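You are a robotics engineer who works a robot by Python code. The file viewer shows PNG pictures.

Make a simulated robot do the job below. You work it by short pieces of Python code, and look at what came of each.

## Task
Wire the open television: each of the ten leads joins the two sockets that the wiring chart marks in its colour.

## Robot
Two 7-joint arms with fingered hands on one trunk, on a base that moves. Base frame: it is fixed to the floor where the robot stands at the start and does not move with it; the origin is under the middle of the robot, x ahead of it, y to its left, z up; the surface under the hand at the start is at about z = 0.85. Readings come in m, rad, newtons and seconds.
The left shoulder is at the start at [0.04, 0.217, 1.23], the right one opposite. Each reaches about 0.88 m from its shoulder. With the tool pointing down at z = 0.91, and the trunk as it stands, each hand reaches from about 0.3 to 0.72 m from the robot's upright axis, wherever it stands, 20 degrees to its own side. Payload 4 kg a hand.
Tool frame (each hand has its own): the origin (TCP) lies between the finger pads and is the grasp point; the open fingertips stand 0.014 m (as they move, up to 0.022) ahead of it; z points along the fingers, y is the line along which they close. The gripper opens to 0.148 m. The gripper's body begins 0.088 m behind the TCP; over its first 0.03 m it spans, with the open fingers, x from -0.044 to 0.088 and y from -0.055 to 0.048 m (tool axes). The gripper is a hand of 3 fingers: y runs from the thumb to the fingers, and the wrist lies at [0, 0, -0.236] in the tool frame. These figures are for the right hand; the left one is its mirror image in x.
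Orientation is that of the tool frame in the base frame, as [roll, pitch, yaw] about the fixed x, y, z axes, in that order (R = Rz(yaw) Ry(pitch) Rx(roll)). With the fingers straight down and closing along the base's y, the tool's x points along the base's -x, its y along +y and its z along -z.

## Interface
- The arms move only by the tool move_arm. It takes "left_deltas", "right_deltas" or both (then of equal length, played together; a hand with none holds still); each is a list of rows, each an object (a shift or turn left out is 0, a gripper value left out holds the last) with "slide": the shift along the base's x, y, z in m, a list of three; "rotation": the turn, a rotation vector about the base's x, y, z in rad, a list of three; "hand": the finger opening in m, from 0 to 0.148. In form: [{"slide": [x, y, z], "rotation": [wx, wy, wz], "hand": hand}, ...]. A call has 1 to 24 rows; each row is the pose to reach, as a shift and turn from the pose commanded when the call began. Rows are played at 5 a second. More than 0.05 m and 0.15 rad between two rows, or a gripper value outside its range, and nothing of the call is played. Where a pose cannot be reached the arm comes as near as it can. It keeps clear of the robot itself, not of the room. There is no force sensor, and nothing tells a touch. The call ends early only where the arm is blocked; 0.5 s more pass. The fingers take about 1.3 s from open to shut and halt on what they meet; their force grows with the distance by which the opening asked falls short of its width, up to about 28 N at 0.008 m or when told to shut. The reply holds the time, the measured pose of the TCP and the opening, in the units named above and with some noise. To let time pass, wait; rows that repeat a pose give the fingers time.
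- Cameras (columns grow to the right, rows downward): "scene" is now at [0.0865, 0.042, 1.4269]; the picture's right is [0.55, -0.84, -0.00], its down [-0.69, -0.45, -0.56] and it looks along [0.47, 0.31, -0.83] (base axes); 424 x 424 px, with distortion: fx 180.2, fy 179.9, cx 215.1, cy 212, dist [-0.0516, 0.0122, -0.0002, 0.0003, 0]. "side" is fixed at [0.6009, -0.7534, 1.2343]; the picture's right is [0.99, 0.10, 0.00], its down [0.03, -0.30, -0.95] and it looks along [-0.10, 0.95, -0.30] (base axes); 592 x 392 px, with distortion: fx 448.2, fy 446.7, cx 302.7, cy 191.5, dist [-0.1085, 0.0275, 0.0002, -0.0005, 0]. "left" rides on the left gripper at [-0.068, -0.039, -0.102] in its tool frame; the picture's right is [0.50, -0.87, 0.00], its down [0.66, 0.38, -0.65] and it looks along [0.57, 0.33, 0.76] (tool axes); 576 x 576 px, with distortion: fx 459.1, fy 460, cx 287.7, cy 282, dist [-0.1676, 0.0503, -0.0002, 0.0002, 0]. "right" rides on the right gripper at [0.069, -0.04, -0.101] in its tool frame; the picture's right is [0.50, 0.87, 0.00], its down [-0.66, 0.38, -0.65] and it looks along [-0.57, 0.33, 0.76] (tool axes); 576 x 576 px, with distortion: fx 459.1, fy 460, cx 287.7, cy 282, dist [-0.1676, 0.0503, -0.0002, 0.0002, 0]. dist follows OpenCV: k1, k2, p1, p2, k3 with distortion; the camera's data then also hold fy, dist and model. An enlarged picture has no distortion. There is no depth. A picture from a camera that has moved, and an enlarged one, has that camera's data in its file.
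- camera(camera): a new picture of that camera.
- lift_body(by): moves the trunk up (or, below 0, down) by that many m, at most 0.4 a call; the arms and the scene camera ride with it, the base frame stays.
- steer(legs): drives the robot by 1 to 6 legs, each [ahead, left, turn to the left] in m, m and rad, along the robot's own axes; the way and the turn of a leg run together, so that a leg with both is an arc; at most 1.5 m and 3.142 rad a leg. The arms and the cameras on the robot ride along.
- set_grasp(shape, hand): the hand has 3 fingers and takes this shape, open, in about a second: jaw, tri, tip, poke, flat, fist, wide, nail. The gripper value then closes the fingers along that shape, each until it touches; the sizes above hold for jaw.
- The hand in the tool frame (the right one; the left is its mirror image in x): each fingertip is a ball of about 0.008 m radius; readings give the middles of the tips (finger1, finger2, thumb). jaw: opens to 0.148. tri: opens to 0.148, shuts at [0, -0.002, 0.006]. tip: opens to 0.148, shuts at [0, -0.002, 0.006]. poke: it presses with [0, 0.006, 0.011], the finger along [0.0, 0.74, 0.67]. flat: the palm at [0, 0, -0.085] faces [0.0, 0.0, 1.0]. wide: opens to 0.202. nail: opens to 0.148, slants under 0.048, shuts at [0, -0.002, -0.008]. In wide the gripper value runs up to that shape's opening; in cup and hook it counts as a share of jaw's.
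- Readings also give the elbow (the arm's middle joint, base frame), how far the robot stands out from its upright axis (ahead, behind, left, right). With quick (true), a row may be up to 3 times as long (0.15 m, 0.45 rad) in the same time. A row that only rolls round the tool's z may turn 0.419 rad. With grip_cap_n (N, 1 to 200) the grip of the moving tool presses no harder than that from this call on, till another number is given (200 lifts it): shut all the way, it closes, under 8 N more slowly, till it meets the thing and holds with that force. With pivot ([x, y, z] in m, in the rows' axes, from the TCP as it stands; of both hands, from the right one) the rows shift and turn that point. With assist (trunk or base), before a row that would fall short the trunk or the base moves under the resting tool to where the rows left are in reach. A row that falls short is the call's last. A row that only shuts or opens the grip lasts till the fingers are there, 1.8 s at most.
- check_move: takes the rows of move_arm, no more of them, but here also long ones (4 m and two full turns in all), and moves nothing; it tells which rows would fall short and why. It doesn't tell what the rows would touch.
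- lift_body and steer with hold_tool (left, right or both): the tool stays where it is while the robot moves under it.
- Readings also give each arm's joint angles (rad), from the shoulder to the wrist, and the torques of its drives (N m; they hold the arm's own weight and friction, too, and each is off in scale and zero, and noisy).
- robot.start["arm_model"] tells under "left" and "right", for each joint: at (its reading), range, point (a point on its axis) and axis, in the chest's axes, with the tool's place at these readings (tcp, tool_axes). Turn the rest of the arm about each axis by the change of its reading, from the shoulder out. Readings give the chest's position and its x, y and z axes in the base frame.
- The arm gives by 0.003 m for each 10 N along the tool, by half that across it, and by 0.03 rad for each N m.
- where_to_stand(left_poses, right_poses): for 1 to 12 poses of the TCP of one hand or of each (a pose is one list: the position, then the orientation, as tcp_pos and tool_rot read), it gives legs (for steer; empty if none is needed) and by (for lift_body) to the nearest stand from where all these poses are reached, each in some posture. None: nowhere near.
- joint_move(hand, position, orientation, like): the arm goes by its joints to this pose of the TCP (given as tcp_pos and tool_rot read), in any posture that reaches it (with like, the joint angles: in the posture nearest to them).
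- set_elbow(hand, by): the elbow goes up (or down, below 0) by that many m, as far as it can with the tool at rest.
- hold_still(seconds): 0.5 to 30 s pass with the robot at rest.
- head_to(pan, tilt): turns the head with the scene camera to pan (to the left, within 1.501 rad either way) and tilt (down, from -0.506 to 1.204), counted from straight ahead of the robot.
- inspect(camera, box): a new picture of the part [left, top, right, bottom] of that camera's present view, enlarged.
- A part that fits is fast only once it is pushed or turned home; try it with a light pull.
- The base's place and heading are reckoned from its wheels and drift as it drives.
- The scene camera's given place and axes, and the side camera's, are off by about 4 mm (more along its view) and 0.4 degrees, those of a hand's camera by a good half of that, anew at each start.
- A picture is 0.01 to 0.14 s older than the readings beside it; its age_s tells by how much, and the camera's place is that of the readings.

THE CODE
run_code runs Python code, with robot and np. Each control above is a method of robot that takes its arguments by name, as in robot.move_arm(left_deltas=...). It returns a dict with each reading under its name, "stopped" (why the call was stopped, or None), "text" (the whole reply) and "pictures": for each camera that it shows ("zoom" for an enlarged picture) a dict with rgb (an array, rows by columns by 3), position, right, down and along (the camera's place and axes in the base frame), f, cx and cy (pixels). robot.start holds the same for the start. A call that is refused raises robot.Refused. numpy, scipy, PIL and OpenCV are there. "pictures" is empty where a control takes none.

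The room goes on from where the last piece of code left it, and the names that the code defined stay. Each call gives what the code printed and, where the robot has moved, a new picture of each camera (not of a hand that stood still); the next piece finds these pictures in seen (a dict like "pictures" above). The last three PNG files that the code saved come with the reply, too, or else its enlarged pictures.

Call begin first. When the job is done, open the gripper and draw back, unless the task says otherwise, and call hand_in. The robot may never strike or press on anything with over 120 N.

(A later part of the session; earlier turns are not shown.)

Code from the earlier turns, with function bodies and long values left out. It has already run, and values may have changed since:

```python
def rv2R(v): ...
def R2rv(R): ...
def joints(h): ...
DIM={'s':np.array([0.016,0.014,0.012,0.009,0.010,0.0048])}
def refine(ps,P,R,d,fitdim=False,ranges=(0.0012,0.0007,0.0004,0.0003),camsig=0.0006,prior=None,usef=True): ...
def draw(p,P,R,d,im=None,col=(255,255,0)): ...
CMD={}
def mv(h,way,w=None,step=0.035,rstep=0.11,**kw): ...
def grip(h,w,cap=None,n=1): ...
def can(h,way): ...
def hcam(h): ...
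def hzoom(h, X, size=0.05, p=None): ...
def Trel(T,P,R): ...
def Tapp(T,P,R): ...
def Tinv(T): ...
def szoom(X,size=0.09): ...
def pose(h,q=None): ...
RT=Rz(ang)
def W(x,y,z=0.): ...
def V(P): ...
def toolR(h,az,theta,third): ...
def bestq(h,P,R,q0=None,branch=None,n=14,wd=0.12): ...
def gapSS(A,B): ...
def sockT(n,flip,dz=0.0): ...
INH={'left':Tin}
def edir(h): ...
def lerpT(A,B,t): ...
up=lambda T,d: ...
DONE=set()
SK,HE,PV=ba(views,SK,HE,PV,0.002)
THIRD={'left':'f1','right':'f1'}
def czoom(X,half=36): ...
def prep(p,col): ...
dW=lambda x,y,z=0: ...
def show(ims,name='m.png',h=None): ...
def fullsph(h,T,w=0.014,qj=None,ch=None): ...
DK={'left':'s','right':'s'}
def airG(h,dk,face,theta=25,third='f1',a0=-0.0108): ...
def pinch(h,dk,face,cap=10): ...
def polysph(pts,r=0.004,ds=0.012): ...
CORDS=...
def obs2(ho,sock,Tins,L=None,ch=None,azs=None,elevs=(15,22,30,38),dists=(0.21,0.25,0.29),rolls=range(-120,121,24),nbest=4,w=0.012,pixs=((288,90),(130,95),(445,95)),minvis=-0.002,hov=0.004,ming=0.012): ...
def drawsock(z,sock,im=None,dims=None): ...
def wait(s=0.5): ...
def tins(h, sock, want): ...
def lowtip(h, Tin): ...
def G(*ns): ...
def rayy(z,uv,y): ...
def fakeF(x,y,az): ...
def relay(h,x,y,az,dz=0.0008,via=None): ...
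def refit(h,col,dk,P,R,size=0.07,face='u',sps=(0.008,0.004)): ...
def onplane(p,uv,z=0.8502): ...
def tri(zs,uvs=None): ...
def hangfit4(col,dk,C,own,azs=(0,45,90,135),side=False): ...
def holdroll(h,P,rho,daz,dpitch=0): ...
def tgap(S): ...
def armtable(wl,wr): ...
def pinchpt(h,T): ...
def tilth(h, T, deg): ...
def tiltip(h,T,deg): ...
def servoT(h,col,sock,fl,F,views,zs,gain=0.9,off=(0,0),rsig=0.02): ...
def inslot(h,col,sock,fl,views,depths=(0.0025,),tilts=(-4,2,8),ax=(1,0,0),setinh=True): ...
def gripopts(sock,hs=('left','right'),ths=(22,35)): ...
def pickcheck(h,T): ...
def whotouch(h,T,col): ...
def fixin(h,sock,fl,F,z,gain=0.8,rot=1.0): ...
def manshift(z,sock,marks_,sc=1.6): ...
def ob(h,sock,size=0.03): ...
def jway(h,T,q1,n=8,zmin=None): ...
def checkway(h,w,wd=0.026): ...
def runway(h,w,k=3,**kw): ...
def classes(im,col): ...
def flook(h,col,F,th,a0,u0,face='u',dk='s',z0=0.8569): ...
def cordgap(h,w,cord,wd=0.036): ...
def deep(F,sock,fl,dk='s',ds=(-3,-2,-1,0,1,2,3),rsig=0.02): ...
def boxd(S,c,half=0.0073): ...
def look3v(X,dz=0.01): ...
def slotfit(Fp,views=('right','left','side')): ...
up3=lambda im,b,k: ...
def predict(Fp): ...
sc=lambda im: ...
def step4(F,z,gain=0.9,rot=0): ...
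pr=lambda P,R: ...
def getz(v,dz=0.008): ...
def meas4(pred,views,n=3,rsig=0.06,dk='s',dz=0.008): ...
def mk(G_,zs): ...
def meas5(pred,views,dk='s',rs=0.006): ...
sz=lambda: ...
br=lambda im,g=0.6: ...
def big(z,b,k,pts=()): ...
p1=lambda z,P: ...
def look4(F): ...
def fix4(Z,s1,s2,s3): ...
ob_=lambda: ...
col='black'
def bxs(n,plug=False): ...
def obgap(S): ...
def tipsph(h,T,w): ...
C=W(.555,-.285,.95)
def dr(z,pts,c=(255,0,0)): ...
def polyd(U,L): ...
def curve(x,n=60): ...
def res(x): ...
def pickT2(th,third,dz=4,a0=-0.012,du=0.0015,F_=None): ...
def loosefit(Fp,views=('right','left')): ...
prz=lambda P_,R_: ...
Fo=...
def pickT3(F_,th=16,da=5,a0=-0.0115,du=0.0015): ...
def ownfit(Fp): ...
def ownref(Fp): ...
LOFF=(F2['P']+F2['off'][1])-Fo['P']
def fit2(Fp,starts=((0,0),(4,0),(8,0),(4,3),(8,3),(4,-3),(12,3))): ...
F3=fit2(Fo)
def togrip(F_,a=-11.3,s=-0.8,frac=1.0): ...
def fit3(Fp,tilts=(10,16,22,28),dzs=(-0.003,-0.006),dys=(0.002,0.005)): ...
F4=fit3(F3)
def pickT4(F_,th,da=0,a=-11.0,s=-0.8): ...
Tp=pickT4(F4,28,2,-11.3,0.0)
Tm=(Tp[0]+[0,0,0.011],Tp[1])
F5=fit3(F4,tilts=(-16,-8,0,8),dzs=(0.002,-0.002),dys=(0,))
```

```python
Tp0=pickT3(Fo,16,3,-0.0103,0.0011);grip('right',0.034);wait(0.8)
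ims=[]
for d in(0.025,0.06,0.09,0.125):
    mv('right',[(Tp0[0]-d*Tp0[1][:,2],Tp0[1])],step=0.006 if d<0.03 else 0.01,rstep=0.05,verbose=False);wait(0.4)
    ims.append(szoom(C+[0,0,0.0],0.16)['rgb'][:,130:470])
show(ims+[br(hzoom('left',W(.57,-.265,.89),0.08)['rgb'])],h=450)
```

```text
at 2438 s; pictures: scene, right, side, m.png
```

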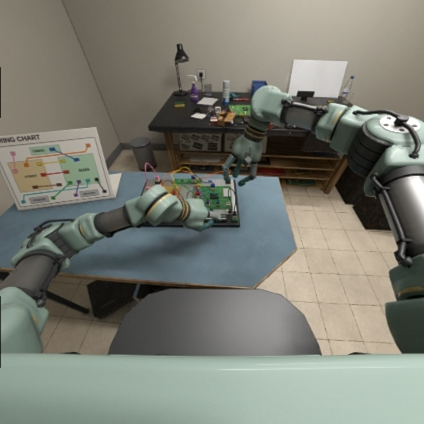

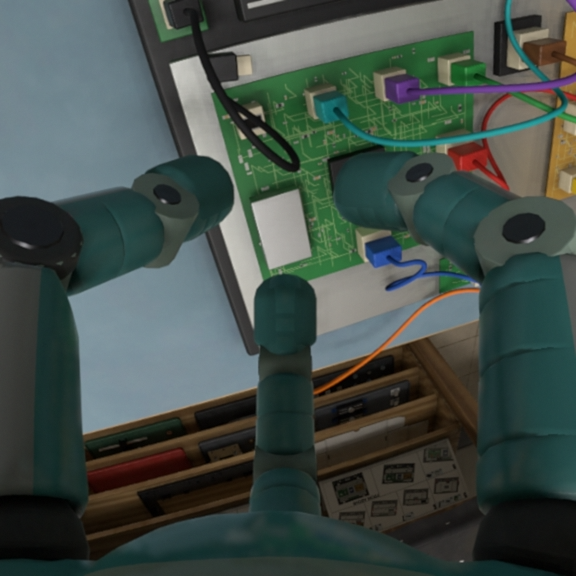

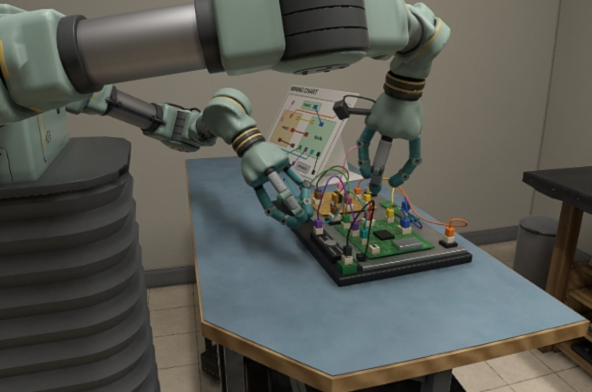

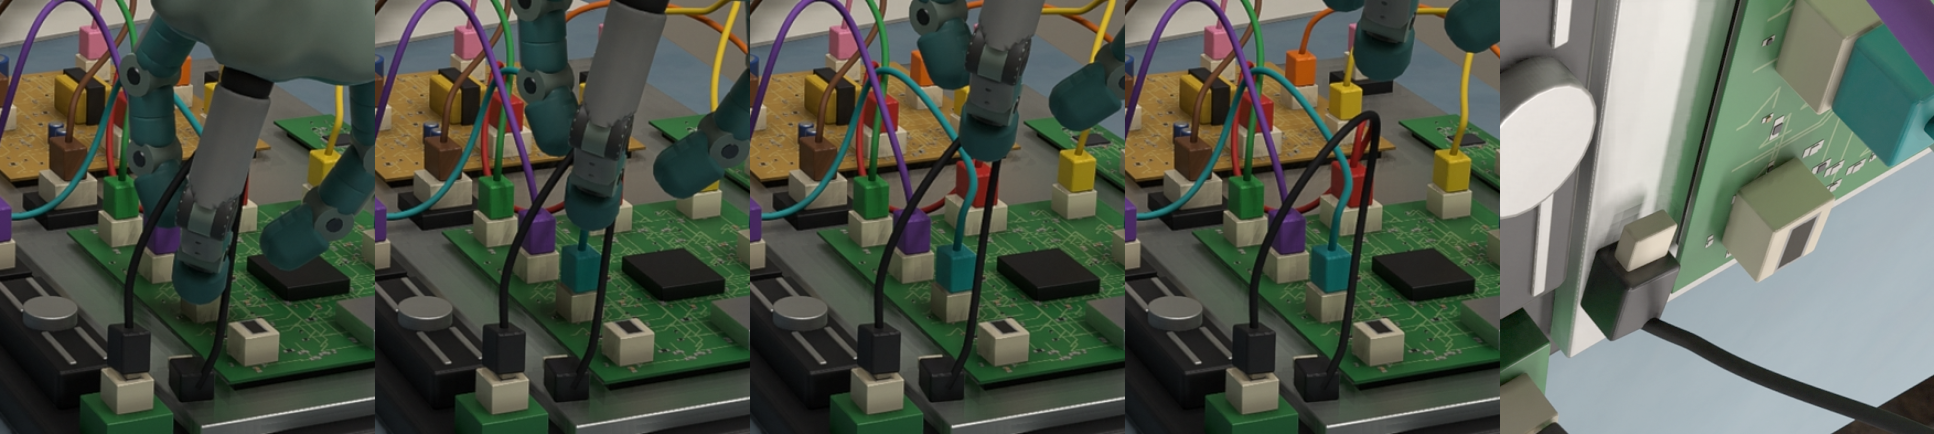

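```python
CORDS['black']=polysph([(.528,-.299,.916),(.533,-.297,.94),(.555,-.29,.965),(.58,-.283,.977),(.58,-.286,.95),(.565,-.292,.91),(.557,-.295,.885)],0.003)
THIRD['left']='f1';sock='blackB';X=SK[sock];h='left';DK['left']='s'
GB=airG('left','s','s',24,'f1',-0.0108);INH['left']=Tinv(GB)
TB2,fl=tins('left','blackB',180);print(V(TB2[0]),bestq('left',*TB2),joints('left').round(2))
for d in(0.003,0.05):
    T=up(TB2,d);S=tipsph('left',T,0.032);print({k:float(v) for k,v in obgap(S).items() if v<12},{k:round(float(gapSS(S,v)),3) for k,v in CORDS.items() if gapSS(S,v)<0.03})
cb=CORDS.pop('black');o=obs2('right','blackB',TB2,azs=range(255,346,15),nbest=8);CORDS['black']=cb
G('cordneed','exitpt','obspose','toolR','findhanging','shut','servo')
```

```text
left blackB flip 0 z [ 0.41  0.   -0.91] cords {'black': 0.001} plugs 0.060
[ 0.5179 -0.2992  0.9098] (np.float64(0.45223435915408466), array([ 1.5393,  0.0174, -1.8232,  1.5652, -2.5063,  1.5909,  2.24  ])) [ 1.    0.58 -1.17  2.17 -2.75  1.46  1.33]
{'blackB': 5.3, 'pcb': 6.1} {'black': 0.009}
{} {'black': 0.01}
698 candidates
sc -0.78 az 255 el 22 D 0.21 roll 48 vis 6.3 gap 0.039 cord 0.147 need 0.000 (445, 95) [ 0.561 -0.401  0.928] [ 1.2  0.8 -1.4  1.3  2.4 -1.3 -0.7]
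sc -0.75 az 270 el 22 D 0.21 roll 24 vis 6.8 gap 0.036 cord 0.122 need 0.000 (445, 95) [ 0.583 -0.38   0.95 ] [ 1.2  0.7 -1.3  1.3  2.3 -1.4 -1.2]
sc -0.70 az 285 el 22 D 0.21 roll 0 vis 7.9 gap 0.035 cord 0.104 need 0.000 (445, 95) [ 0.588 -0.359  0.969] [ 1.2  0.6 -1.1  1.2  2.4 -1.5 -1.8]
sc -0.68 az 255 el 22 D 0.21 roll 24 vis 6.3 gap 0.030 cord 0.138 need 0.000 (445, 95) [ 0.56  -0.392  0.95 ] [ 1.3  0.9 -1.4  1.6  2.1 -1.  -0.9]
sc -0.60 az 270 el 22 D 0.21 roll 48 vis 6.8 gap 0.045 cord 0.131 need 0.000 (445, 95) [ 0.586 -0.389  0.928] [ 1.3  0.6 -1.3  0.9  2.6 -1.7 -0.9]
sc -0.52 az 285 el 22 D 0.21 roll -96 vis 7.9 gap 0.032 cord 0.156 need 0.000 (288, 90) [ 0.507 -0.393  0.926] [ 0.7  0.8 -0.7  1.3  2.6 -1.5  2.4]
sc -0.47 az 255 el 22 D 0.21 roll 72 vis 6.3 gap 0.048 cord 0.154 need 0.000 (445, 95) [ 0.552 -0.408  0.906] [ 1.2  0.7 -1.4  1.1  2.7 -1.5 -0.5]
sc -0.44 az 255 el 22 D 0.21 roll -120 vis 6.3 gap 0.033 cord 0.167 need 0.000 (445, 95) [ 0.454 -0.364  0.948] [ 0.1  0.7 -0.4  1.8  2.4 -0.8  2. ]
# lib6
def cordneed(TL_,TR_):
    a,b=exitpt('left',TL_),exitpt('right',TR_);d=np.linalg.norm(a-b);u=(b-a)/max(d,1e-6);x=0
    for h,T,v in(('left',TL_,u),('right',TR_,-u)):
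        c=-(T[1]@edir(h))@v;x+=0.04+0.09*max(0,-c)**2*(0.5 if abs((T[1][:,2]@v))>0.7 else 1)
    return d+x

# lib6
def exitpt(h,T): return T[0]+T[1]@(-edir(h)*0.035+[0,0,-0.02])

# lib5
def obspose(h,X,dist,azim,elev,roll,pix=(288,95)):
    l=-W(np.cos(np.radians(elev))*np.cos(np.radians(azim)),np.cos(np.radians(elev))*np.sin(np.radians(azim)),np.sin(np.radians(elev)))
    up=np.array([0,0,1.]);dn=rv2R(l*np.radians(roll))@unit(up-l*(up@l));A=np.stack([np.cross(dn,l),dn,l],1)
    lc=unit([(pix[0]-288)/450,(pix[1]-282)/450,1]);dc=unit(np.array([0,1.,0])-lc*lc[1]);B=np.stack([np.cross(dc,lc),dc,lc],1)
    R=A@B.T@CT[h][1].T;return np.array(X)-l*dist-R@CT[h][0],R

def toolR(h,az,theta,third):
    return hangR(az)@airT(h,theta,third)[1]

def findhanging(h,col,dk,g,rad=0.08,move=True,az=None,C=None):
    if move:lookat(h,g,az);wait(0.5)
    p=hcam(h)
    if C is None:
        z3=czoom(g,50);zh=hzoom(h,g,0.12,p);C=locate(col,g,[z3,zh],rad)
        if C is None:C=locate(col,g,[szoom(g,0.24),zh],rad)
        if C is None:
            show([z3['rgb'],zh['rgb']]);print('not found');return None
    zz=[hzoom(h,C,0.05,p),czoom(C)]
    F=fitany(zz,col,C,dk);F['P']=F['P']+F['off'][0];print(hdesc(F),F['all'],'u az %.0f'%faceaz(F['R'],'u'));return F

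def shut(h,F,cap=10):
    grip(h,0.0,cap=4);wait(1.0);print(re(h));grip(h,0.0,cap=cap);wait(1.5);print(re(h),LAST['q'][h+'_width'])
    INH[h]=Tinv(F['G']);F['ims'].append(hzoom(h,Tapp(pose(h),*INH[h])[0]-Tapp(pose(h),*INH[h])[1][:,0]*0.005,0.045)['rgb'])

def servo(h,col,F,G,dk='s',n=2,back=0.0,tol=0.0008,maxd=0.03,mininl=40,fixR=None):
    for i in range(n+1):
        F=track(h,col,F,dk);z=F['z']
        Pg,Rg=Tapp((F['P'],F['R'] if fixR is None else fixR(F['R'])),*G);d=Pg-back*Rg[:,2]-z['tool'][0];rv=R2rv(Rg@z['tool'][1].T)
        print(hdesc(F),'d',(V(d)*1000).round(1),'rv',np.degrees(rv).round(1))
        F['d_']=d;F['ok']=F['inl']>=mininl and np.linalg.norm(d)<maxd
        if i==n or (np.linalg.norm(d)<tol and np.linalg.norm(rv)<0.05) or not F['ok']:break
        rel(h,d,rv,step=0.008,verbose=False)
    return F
at 2438 s; pictures: none, as the robot has not moved
```

```python
TOr=o[1];c,q1=bestq('right',*TOr);Tm=(TOr[0]+[0,0,0.09],TOr[1])
w=jway('right',Tm,bestq('right',*Tm)[1],n=9)+[up(TOr,0.045),TOr];g=checkway('right',w,0.034)
if g[0]>0.03 and g[2]>0.015 and g[4]>0.03 and g[7]>0:
    runway('right',w,k=4);grip('right',0.012);wait(0.8)
Tpre=(TB2[0]-0.05*TB2[1][:,2]+[0,0,0.003],TB2[1]);c,q1=bestq('left',*Tpre)
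Tm=(CMD['left'][0]+dW(-0.005,-0.01,0.02),CMD['left'][1]);w=[Tm]+jway('left',Tpre,q1,n=8)
g=checkway('left',w,0.03);print([can('left',w[:k])[0] for k in(3,6,9)])
if g[0]>0.03 and g[1]>0.015 and g[2]>0.008 and g[4]>0.02 and g[7]>0:
    runway('left',w,k=3);grip('left',0.032);wait(1.0)
print(joints('left').round(2),joints('right').round(2))
show([br(hzoom('left',X+[0,0,0.01],0.06)['rgb']),br(hzoom('right',X+[0,0,0.01],0.06)['rgb']),szoom(C+[0,0,0.0],0.16)['rgb']],h=520)
```

```text
table 0.105 tv 0.060 cords 0.046 chart 0.541 other 0.099 margin 0.37 j6 1.41 ok 1 [ 1.2   0.69 -1.18  1.26  2.3  -1.41 -1.17]
table 0.124 tv 0.044 cords 0.022 chart 0.328 other 0.047 margin 0.06 j6 1.49 ok 1 [ 1.41  0.05 -1.53  1.67 -2.8   2.    1.98]
[True, True, True]
[ 1.53  0.05 -1.66  1.7  -2.63  1.84  2.15] [ 1.19  0.7  -1.18  1.3   2.28 -1.4  -1.16]
at 2453 s; pictures: scene, right, left, side, m.png
```

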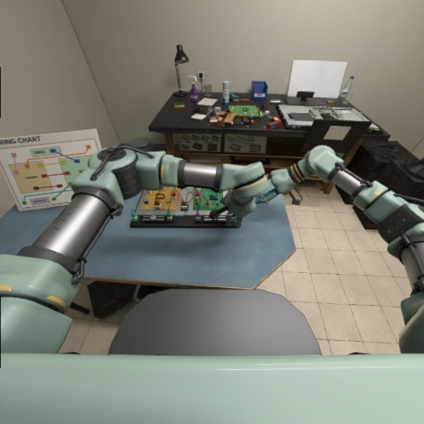

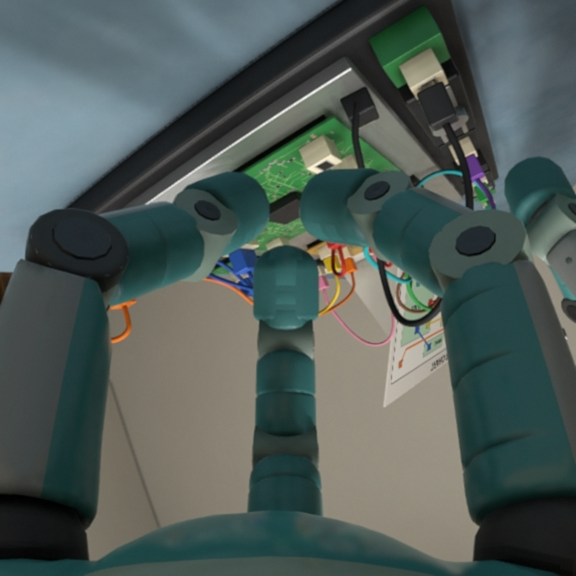

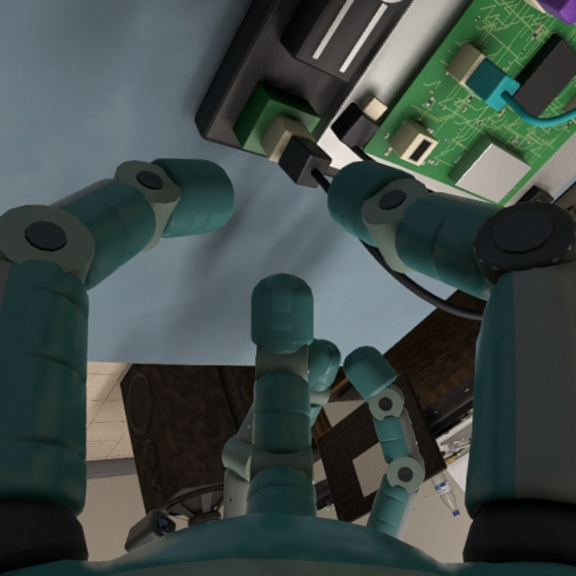

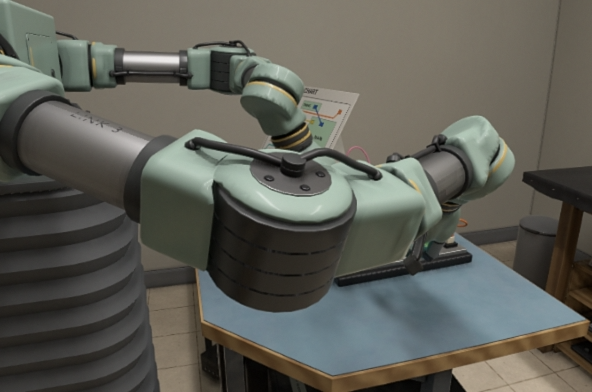

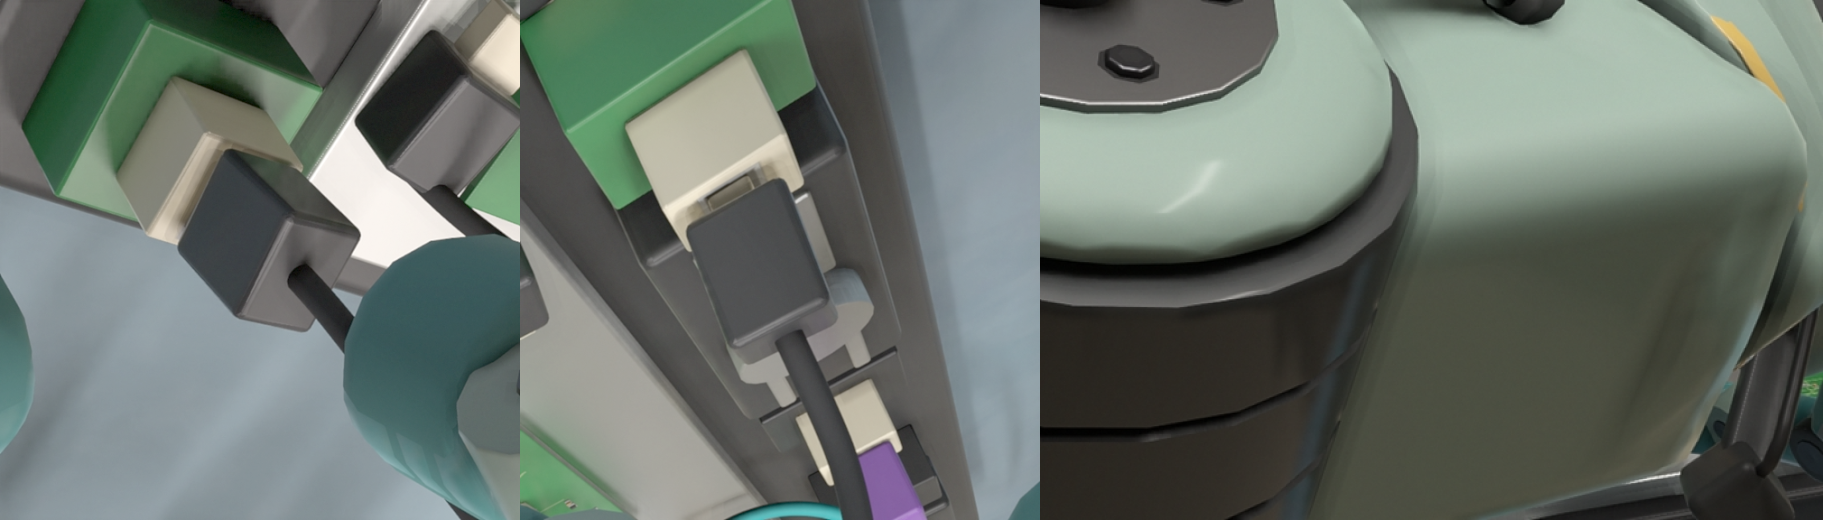

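```python
FB=meas4(sockT(sock,fl,0.003),('left','right'));ims=list(FB['ims'])
def ownP(F_):
    z=F_['zs'][0];return F_['P']+F_['off'][0]+z['sh'][0]*np.array(z['right'])+z['sh'][1]*np.array(z['down'])
def gripT(F_,G_):return Tapp((ownP(F_),F_['R']),*G_)
Tg=gripT(FB,GB);print('vs nominal',(RT.T@(Tg[0]-TB2[0])*1000).round(1))
mv('left',[(Tg[0]-0.015*Tg[1][:,2],Tg[1])],step=0.008,verbose=False);wait(0.5)
FB=meas4((FB['P'],FB['R']),('left','right'));ims+=FB['ims'];Tg=gripT(FB,GB);print('vs nominal',(RT.T@(Tg[0]-TB2[0])*1000).round(1),'tips',lowtip('left',Trel(pose('left'),ownP(FB),FB['R'])).tolist())
show([br(i) for i in ims],h=480)
```

```text
[108, 106, 106] tip [-0.6 -0.2 -6.7] rot [-6.4  4.7  2.6] [[-1.5, -0.1], [-0.8, 0.4]] [[-3.2, 0.2, 3.1], [-0.4, 1.7, -0.6]]
vs nominal [-2.9  2.6  4.5]
[104, 115, 98] tip [ 0.1 -1.5 -6.4] rot [-9.   3.4  0.4] [[-1.4, -0.3], [-0.9, 0.3]] [[4.0, -1.2, -4.0], [0.5, -0.6, 0.5]]
vs nominal [ 3.3 -1.7 -2.6] tips [[-19.6, -3.1, 43.4], [-31.9, 17.2, 8.5], [-34.6, -24.5, 10.7]]
at 2455 s; pictures: scene, left, side, m.png
```

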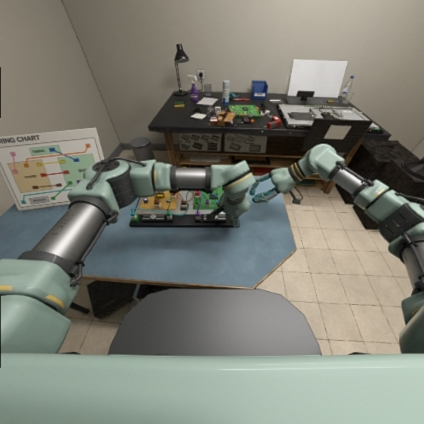

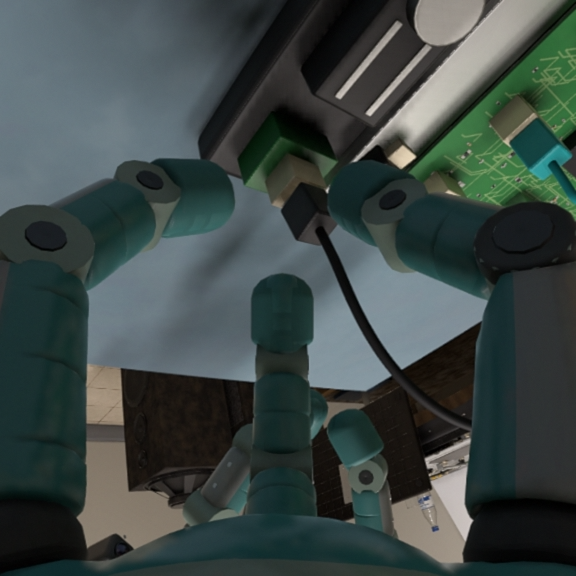

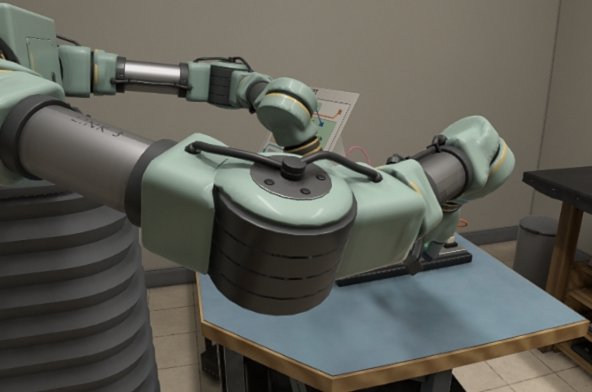

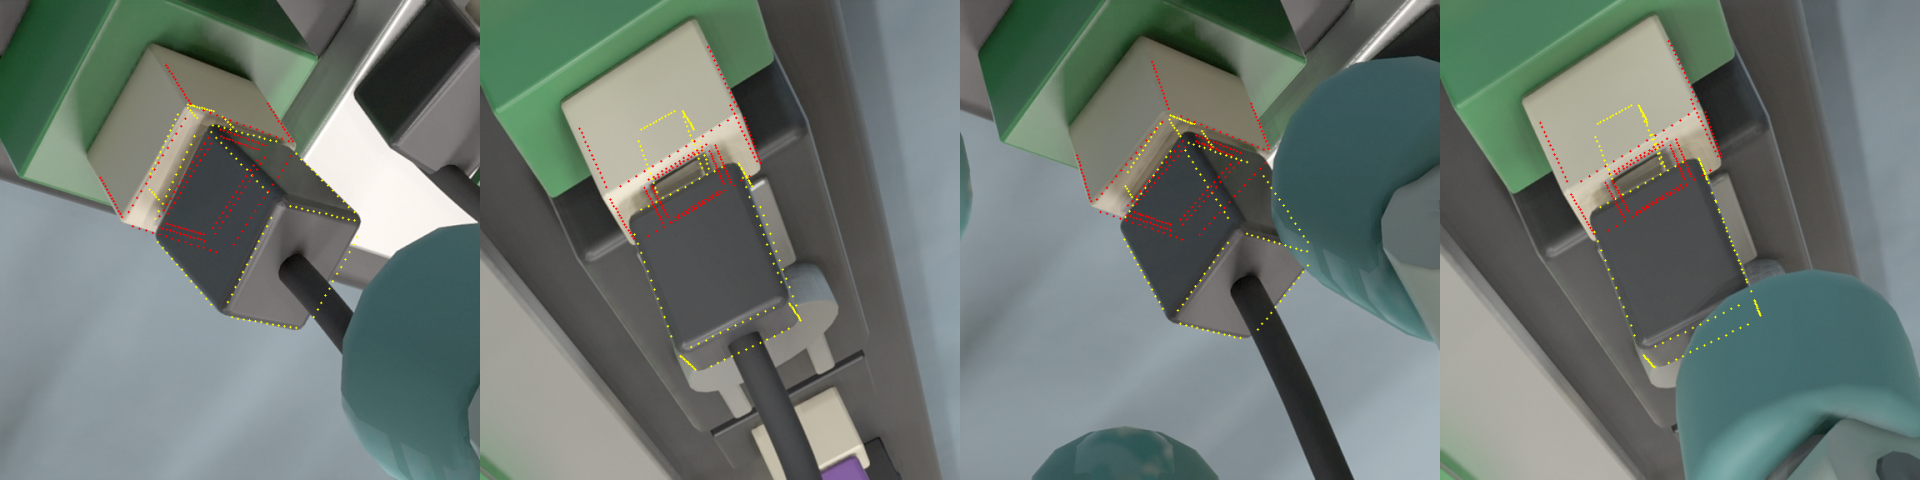

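```python
def meas6(pred,views,rs=0.02,ps=0.0008,zz=None):
    # all cameras tied to the socket: no free camera offsets
    zs=zz or [getz(v) for v in views]
    for z in zs:prep(z,col)
    P0,R0=pred;pr=lambda P_,R_:np.r_[(P_-P0)/ps,R2rv(R_@R0.T)/rs]
    c=[refine(zs,P0+dW(*d)*1e-3,R0,DIM['s'],camsig=2e-5,prior=pr,ranges=(0.0009,0.0006,0.0004,0.0003)) for d in((0,0,0),(0,0,.8),(0,0,-.8),(.7,0,0),(-.7,0,0),(0,.7,0),(0,-.7,0))]
    G_=mk(max(c,key=lambda f:f['inl']-3*np.linalg.norm(f['P']-P0)*1e3),zs);G_['tool']=pose(h)
    print([f['inl'] for f in c],'tip',(RT.T@G_['e']*1000).round(1),'pred',(RT.T@(P0+0.008*R0[:,0]-X)*1000).round(1),'rot',np.degrees(RT.T@G_['rv']).round(1),'off',(G_['off']*1000).round(1).tolist(),'sh',[(z['sh']*1000).round(1).tolist() for z in zs])
    G_['ims']=[br(drawsock(z,sock,draw(z,G_['P']+o,G_['R'],DIM['s']))) for z,o in zip(zs,G_['off'])];G_['raw']=[z['rgb'] for z in zs];return G_
FB=meas6(sockT(sock,fl,0.0022),('left','right'));Tg=gripT(FB,GB);print('vs nominal',(RT.T@(Tg[0]-TB2[0])*1000).round(1),'tips',lowtip('left',Trel(pose('left'),ownP(FB),FB['R'])).tolist())
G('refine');show(FB['ims'],h=576)
```

```text
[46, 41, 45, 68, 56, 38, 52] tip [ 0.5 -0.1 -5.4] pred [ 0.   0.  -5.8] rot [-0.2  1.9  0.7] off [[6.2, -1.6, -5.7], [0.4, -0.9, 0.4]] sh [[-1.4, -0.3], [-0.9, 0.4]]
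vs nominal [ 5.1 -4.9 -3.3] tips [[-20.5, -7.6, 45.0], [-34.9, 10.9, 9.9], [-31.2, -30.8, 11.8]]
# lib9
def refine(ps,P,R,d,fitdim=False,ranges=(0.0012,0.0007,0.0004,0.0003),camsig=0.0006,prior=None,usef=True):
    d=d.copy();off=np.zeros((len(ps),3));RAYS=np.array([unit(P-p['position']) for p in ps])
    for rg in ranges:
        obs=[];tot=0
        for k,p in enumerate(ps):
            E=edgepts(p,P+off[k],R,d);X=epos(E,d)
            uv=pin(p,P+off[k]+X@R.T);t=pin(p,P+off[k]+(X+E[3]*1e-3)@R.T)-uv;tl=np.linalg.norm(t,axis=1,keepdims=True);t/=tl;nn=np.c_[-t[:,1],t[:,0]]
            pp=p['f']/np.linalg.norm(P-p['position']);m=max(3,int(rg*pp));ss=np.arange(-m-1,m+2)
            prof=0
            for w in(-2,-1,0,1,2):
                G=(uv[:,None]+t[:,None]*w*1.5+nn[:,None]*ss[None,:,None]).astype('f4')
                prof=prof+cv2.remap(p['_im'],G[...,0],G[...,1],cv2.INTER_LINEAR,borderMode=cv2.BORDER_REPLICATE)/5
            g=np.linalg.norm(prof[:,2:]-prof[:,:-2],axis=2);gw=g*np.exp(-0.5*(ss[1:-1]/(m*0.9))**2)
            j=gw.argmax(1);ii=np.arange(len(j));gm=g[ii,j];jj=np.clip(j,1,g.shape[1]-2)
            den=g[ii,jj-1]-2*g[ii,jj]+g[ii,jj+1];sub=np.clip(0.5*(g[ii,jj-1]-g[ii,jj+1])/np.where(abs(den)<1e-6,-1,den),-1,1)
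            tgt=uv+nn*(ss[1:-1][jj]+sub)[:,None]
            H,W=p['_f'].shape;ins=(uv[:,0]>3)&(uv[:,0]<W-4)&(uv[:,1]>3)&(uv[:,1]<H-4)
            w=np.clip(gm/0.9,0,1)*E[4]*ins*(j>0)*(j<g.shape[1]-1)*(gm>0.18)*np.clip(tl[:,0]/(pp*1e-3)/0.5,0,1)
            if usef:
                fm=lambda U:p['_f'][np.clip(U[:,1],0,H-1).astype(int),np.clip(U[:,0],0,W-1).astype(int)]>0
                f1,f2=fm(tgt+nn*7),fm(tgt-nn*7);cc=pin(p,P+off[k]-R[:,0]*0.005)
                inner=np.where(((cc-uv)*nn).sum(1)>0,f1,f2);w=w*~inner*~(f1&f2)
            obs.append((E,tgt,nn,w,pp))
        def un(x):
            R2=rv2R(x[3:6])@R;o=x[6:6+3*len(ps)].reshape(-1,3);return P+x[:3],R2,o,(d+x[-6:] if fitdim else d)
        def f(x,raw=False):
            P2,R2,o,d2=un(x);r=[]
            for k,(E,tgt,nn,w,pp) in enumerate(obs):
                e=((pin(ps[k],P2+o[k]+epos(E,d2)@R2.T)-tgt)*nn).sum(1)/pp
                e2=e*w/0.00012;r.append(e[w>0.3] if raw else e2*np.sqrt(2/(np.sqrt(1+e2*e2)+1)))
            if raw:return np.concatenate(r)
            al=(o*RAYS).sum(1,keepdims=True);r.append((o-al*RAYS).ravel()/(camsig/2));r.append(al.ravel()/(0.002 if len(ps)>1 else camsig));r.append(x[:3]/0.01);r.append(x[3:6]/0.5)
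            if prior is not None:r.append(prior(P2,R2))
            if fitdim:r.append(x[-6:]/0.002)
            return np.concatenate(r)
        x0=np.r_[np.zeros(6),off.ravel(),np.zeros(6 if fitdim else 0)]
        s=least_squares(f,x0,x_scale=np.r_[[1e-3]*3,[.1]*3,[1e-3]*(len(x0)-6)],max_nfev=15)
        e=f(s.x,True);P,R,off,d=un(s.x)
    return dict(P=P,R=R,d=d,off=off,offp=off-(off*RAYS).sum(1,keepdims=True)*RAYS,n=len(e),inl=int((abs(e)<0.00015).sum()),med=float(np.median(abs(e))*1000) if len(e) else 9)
at 2455 s; pictures: m.png
```

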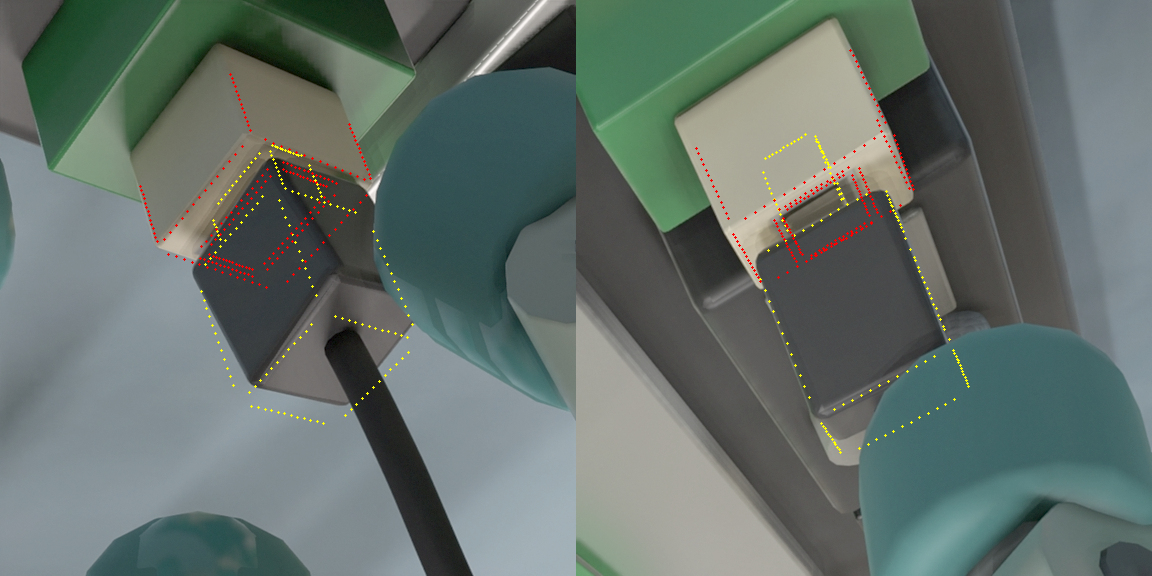

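```python
z=FB['zs'][0];dl=z['sh'][0]*np.array(z['right'])+z['sh'][1]*np.array(z['down']);print(RT.T@dl*1000)
PB=(X+dl+dW(0.0008,0.0002,0.0017),sockT(sock,fl)[1]);Tg=Tapp(PB,*GB)
mv('left',[(Tg[0]-0.006*Tg[1][:,2],Tg[1])],step=0.005,rstep=0.05,verbose=False);wait(0.5);off=CMD['left'][0]-pose('left')[0]
mv('left',[(Tg[0]+off,Tg[1])],step=0.003,verbose=False);wait(0.5);grip('left',0.026);wait(1.0)
print('tips',lowtip('left',Trel(pose('left'),*PB)).tolist(),'lag',((pose('left')[0]-CMD['left'][0])*1000).round(1))
zo=hzoom('left',X+[0,0,0.01],0.05);zr=getz('right')
show([br(draw(zo,*PB,DIM['s'])),br(draw(zr,PB[0]-dl,PB[1],DIM['s']))],h=576)
```

```text
[-1.1344 -0.6288 -0.5336]
tips [[0.7, 0.2, 28.1], [-10.4, 18.5, -0.3], [-11.8, -18.1, -0.7]] lag [-1.1 -0.9  0.3]
at 2461 s; pictures: scene, left, side, m.png
```

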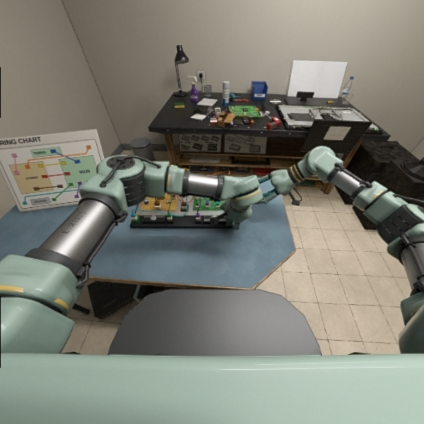

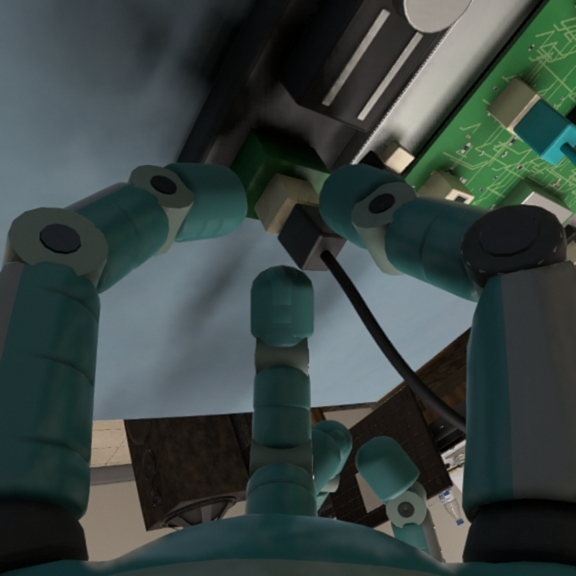

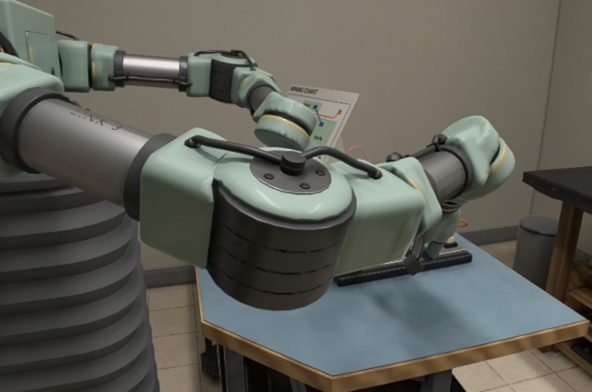

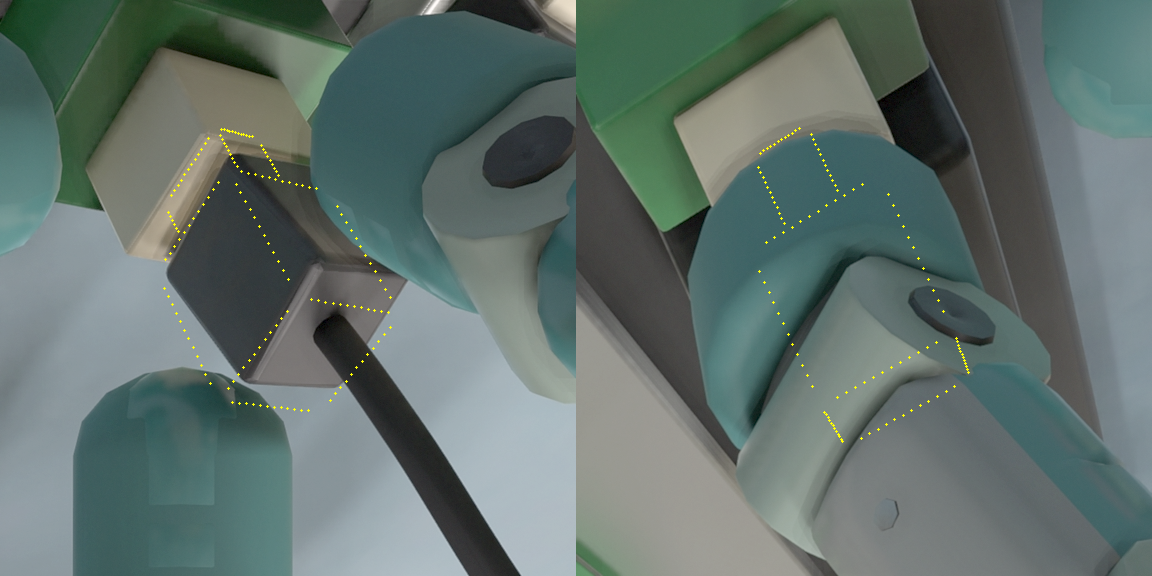

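```python
pinch('left','s','s',10);print('lag',((pose('left')[0]-CMD['left'][0])*1000).round(1),lowtip('left',Trel(pose('left'),*PB)).tolist())
TBgrip=pose('left');INH['left']=Trel(TBgrip,*PB);ims=[br(draw(hzoom('left',X+[0,0,0.01],0.05),*PB,DIM['s']))]
for d in(0.004,0.004,0.007):
    mv('left',[(CMD['left'][0]+[0,0,d],CMD['left'][1])],step=0.002,verbose=False,blend=0);wait(0.4);print('lag',((pose('left')[0]-CMD['left'][0])*1000).round(1))
Pn=Tapp(pose('left'),*INH['left']);ims+=[br(draw(hzoom('left',Pn[0],0.05),*Pn,DIM['s'])),br(draw(hzoom('right',Pn[0],0.06),*Pn,DIM['s']))]
DONE.discard('blackB');show(ims,h=576)
```

```text
[ -2.1   1.4   0.3  11.9   8.1   4.7  -0.2 -14.7   6. ] 0.0125
lag [-0.2  1.7 -0.5] [[-10.9, -1.7, 12.2], [-10.4, 11.1, 2.4], [-9.6, -14.7, 0.9]]
lag [ 0.2  0.1 -1.1]
lag [-0.7 -1.4 -0.4]
lag [0.7 0.9 0.7]
at 2470 s; pictures: scene, left, side, m.png
```

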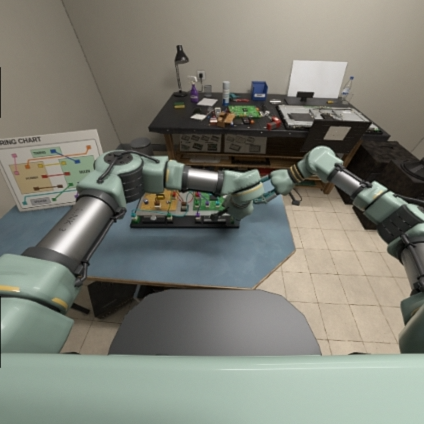

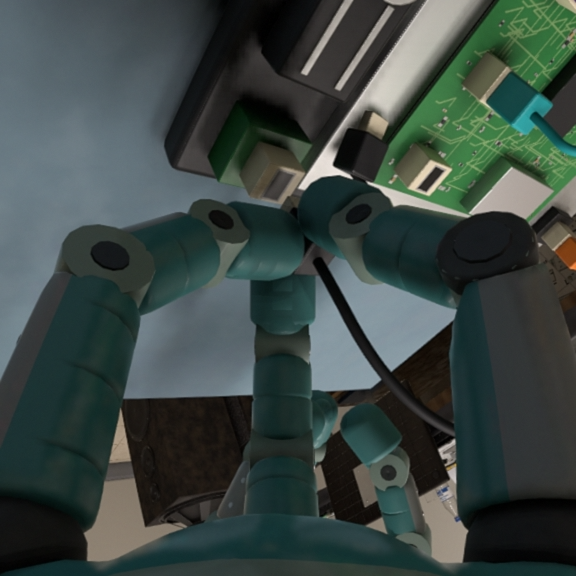

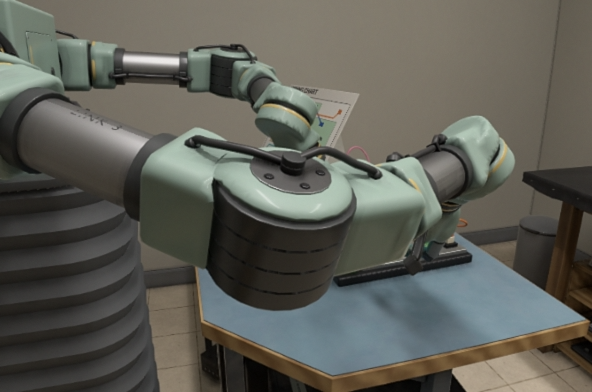

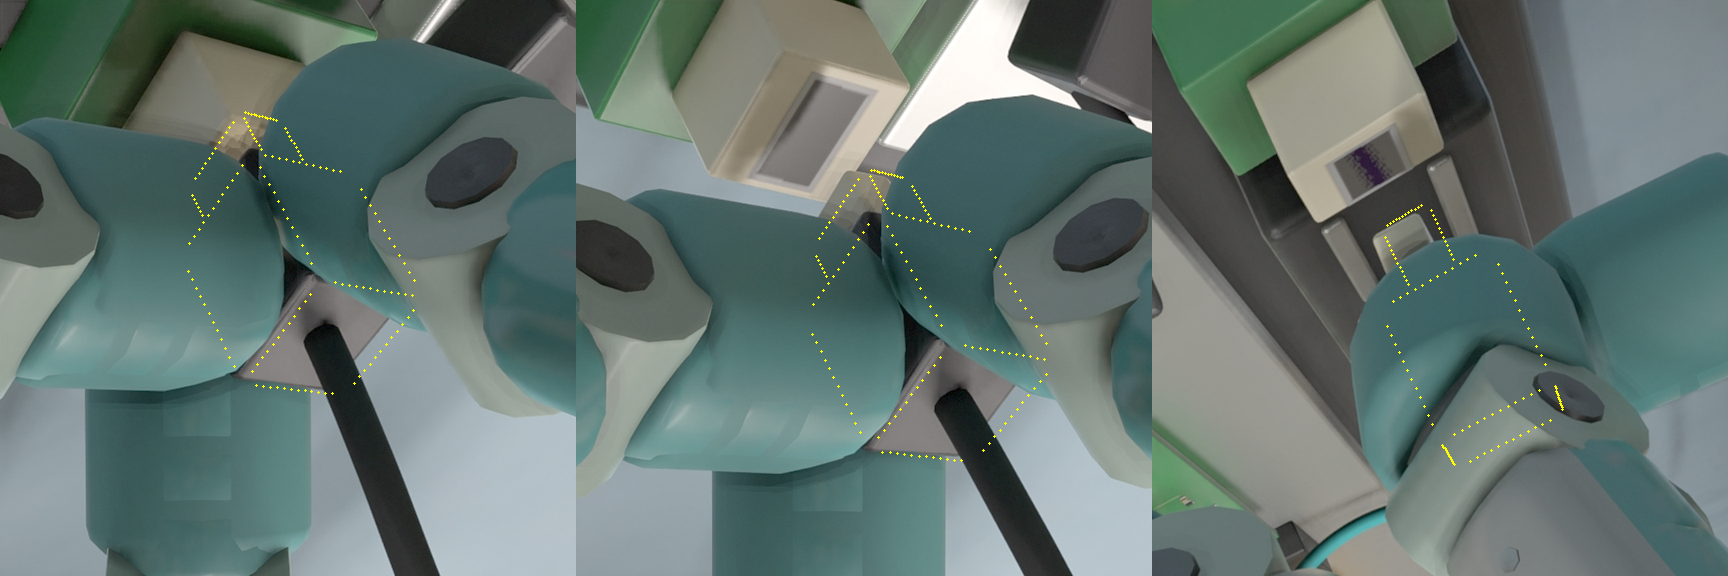

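```python
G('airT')
Tr=(CMD['right'][0]+dW(0.0,-0.05,0.05),CMD['right'][1]);g=checkway('right',[lerpT(CMD['right'],Tr,t) for t in(.5,1)],0.012);print(can('right',[Tr]))
for azb,th in((110,10),(110,0),(90,10),(70,10),(90,-15)):
    T=(W(.49,-.24,1.15),toolR('left',azb,th,'f1'));print(azb,th,V(T[1][:,2]).round(2),'third dir',V(T[1]@edir('left')).round(2),bestq('left',*T))
```

```text
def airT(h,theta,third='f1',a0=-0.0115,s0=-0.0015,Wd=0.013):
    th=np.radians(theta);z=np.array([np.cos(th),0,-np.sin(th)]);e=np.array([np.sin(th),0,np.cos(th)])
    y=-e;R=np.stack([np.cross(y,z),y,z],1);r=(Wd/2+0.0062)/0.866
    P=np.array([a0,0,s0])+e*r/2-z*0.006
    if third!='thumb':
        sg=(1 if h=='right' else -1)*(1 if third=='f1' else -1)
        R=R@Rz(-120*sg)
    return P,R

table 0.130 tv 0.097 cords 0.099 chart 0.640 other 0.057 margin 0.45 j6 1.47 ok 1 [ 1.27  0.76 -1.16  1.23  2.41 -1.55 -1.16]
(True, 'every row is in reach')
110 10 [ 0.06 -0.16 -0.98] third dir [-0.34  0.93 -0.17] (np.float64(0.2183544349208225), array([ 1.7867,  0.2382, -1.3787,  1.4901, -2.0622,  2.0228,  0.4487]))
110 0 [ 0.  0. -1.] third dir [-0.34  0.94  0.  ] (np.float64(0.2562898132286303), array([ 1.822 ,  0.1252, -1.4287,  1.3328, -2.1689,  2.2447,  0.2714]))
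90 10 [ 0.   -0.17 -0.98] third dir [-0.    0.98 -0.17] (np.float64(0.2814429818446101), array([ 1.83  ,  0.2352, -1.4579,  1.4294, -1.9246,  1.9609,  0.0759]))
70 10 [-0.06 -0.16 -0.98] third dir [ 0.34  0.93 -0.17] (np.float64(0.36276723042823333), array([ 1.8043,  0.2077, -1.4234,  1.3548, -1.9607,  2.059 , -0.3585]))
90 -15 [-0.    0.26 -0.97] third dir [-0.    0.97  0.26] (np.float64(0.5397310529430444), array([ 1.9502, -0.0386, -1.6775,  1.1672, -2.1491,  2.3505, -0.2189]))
at 2470 s; pictures: scene, side
```

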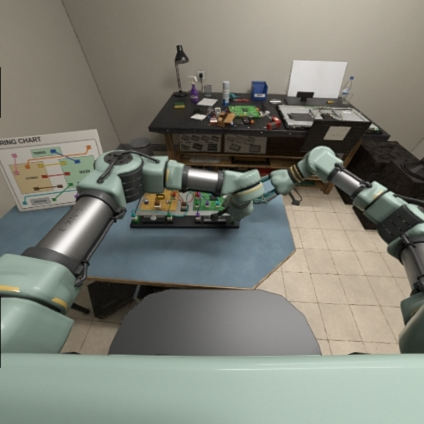

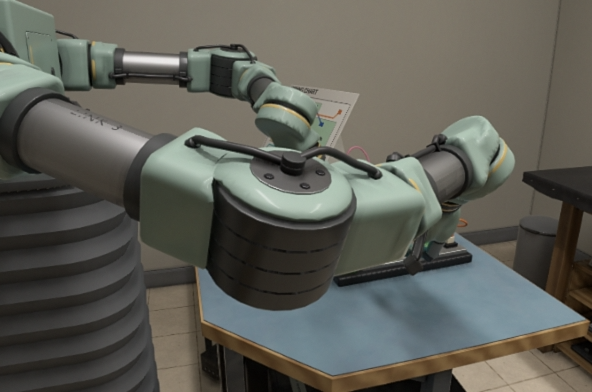

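```python
mv('right',[(CMD['right'][0]+dW(0.0,-0.06,0.05),CMD['right'][1])],verbose=False)
ims=[];P0,R0=CMD['left']
for dz,dx in((0.06,0),(0.11,-0.01),(0.16,-0.02)):
    T=(P0+dW(dx,0,dz),R0);ok,t=can('left',[T])
    if not ok:print(t);break
    mv('left',[T],step=0.01,verbose=False);wait(0.6);ims.append(br(czoom(W(.55,-.29,.9+dz/2),50)['rgb']))
print(joints('left').round(2));show(ims+[br(hcam('right')['rgb'])],h=450)
```

```text
[ 1.81  0.05 -1.6   1.67 -2.36  1.88  2.08]
at 2480 s; pictures: scene, right, left, side, m.png
```

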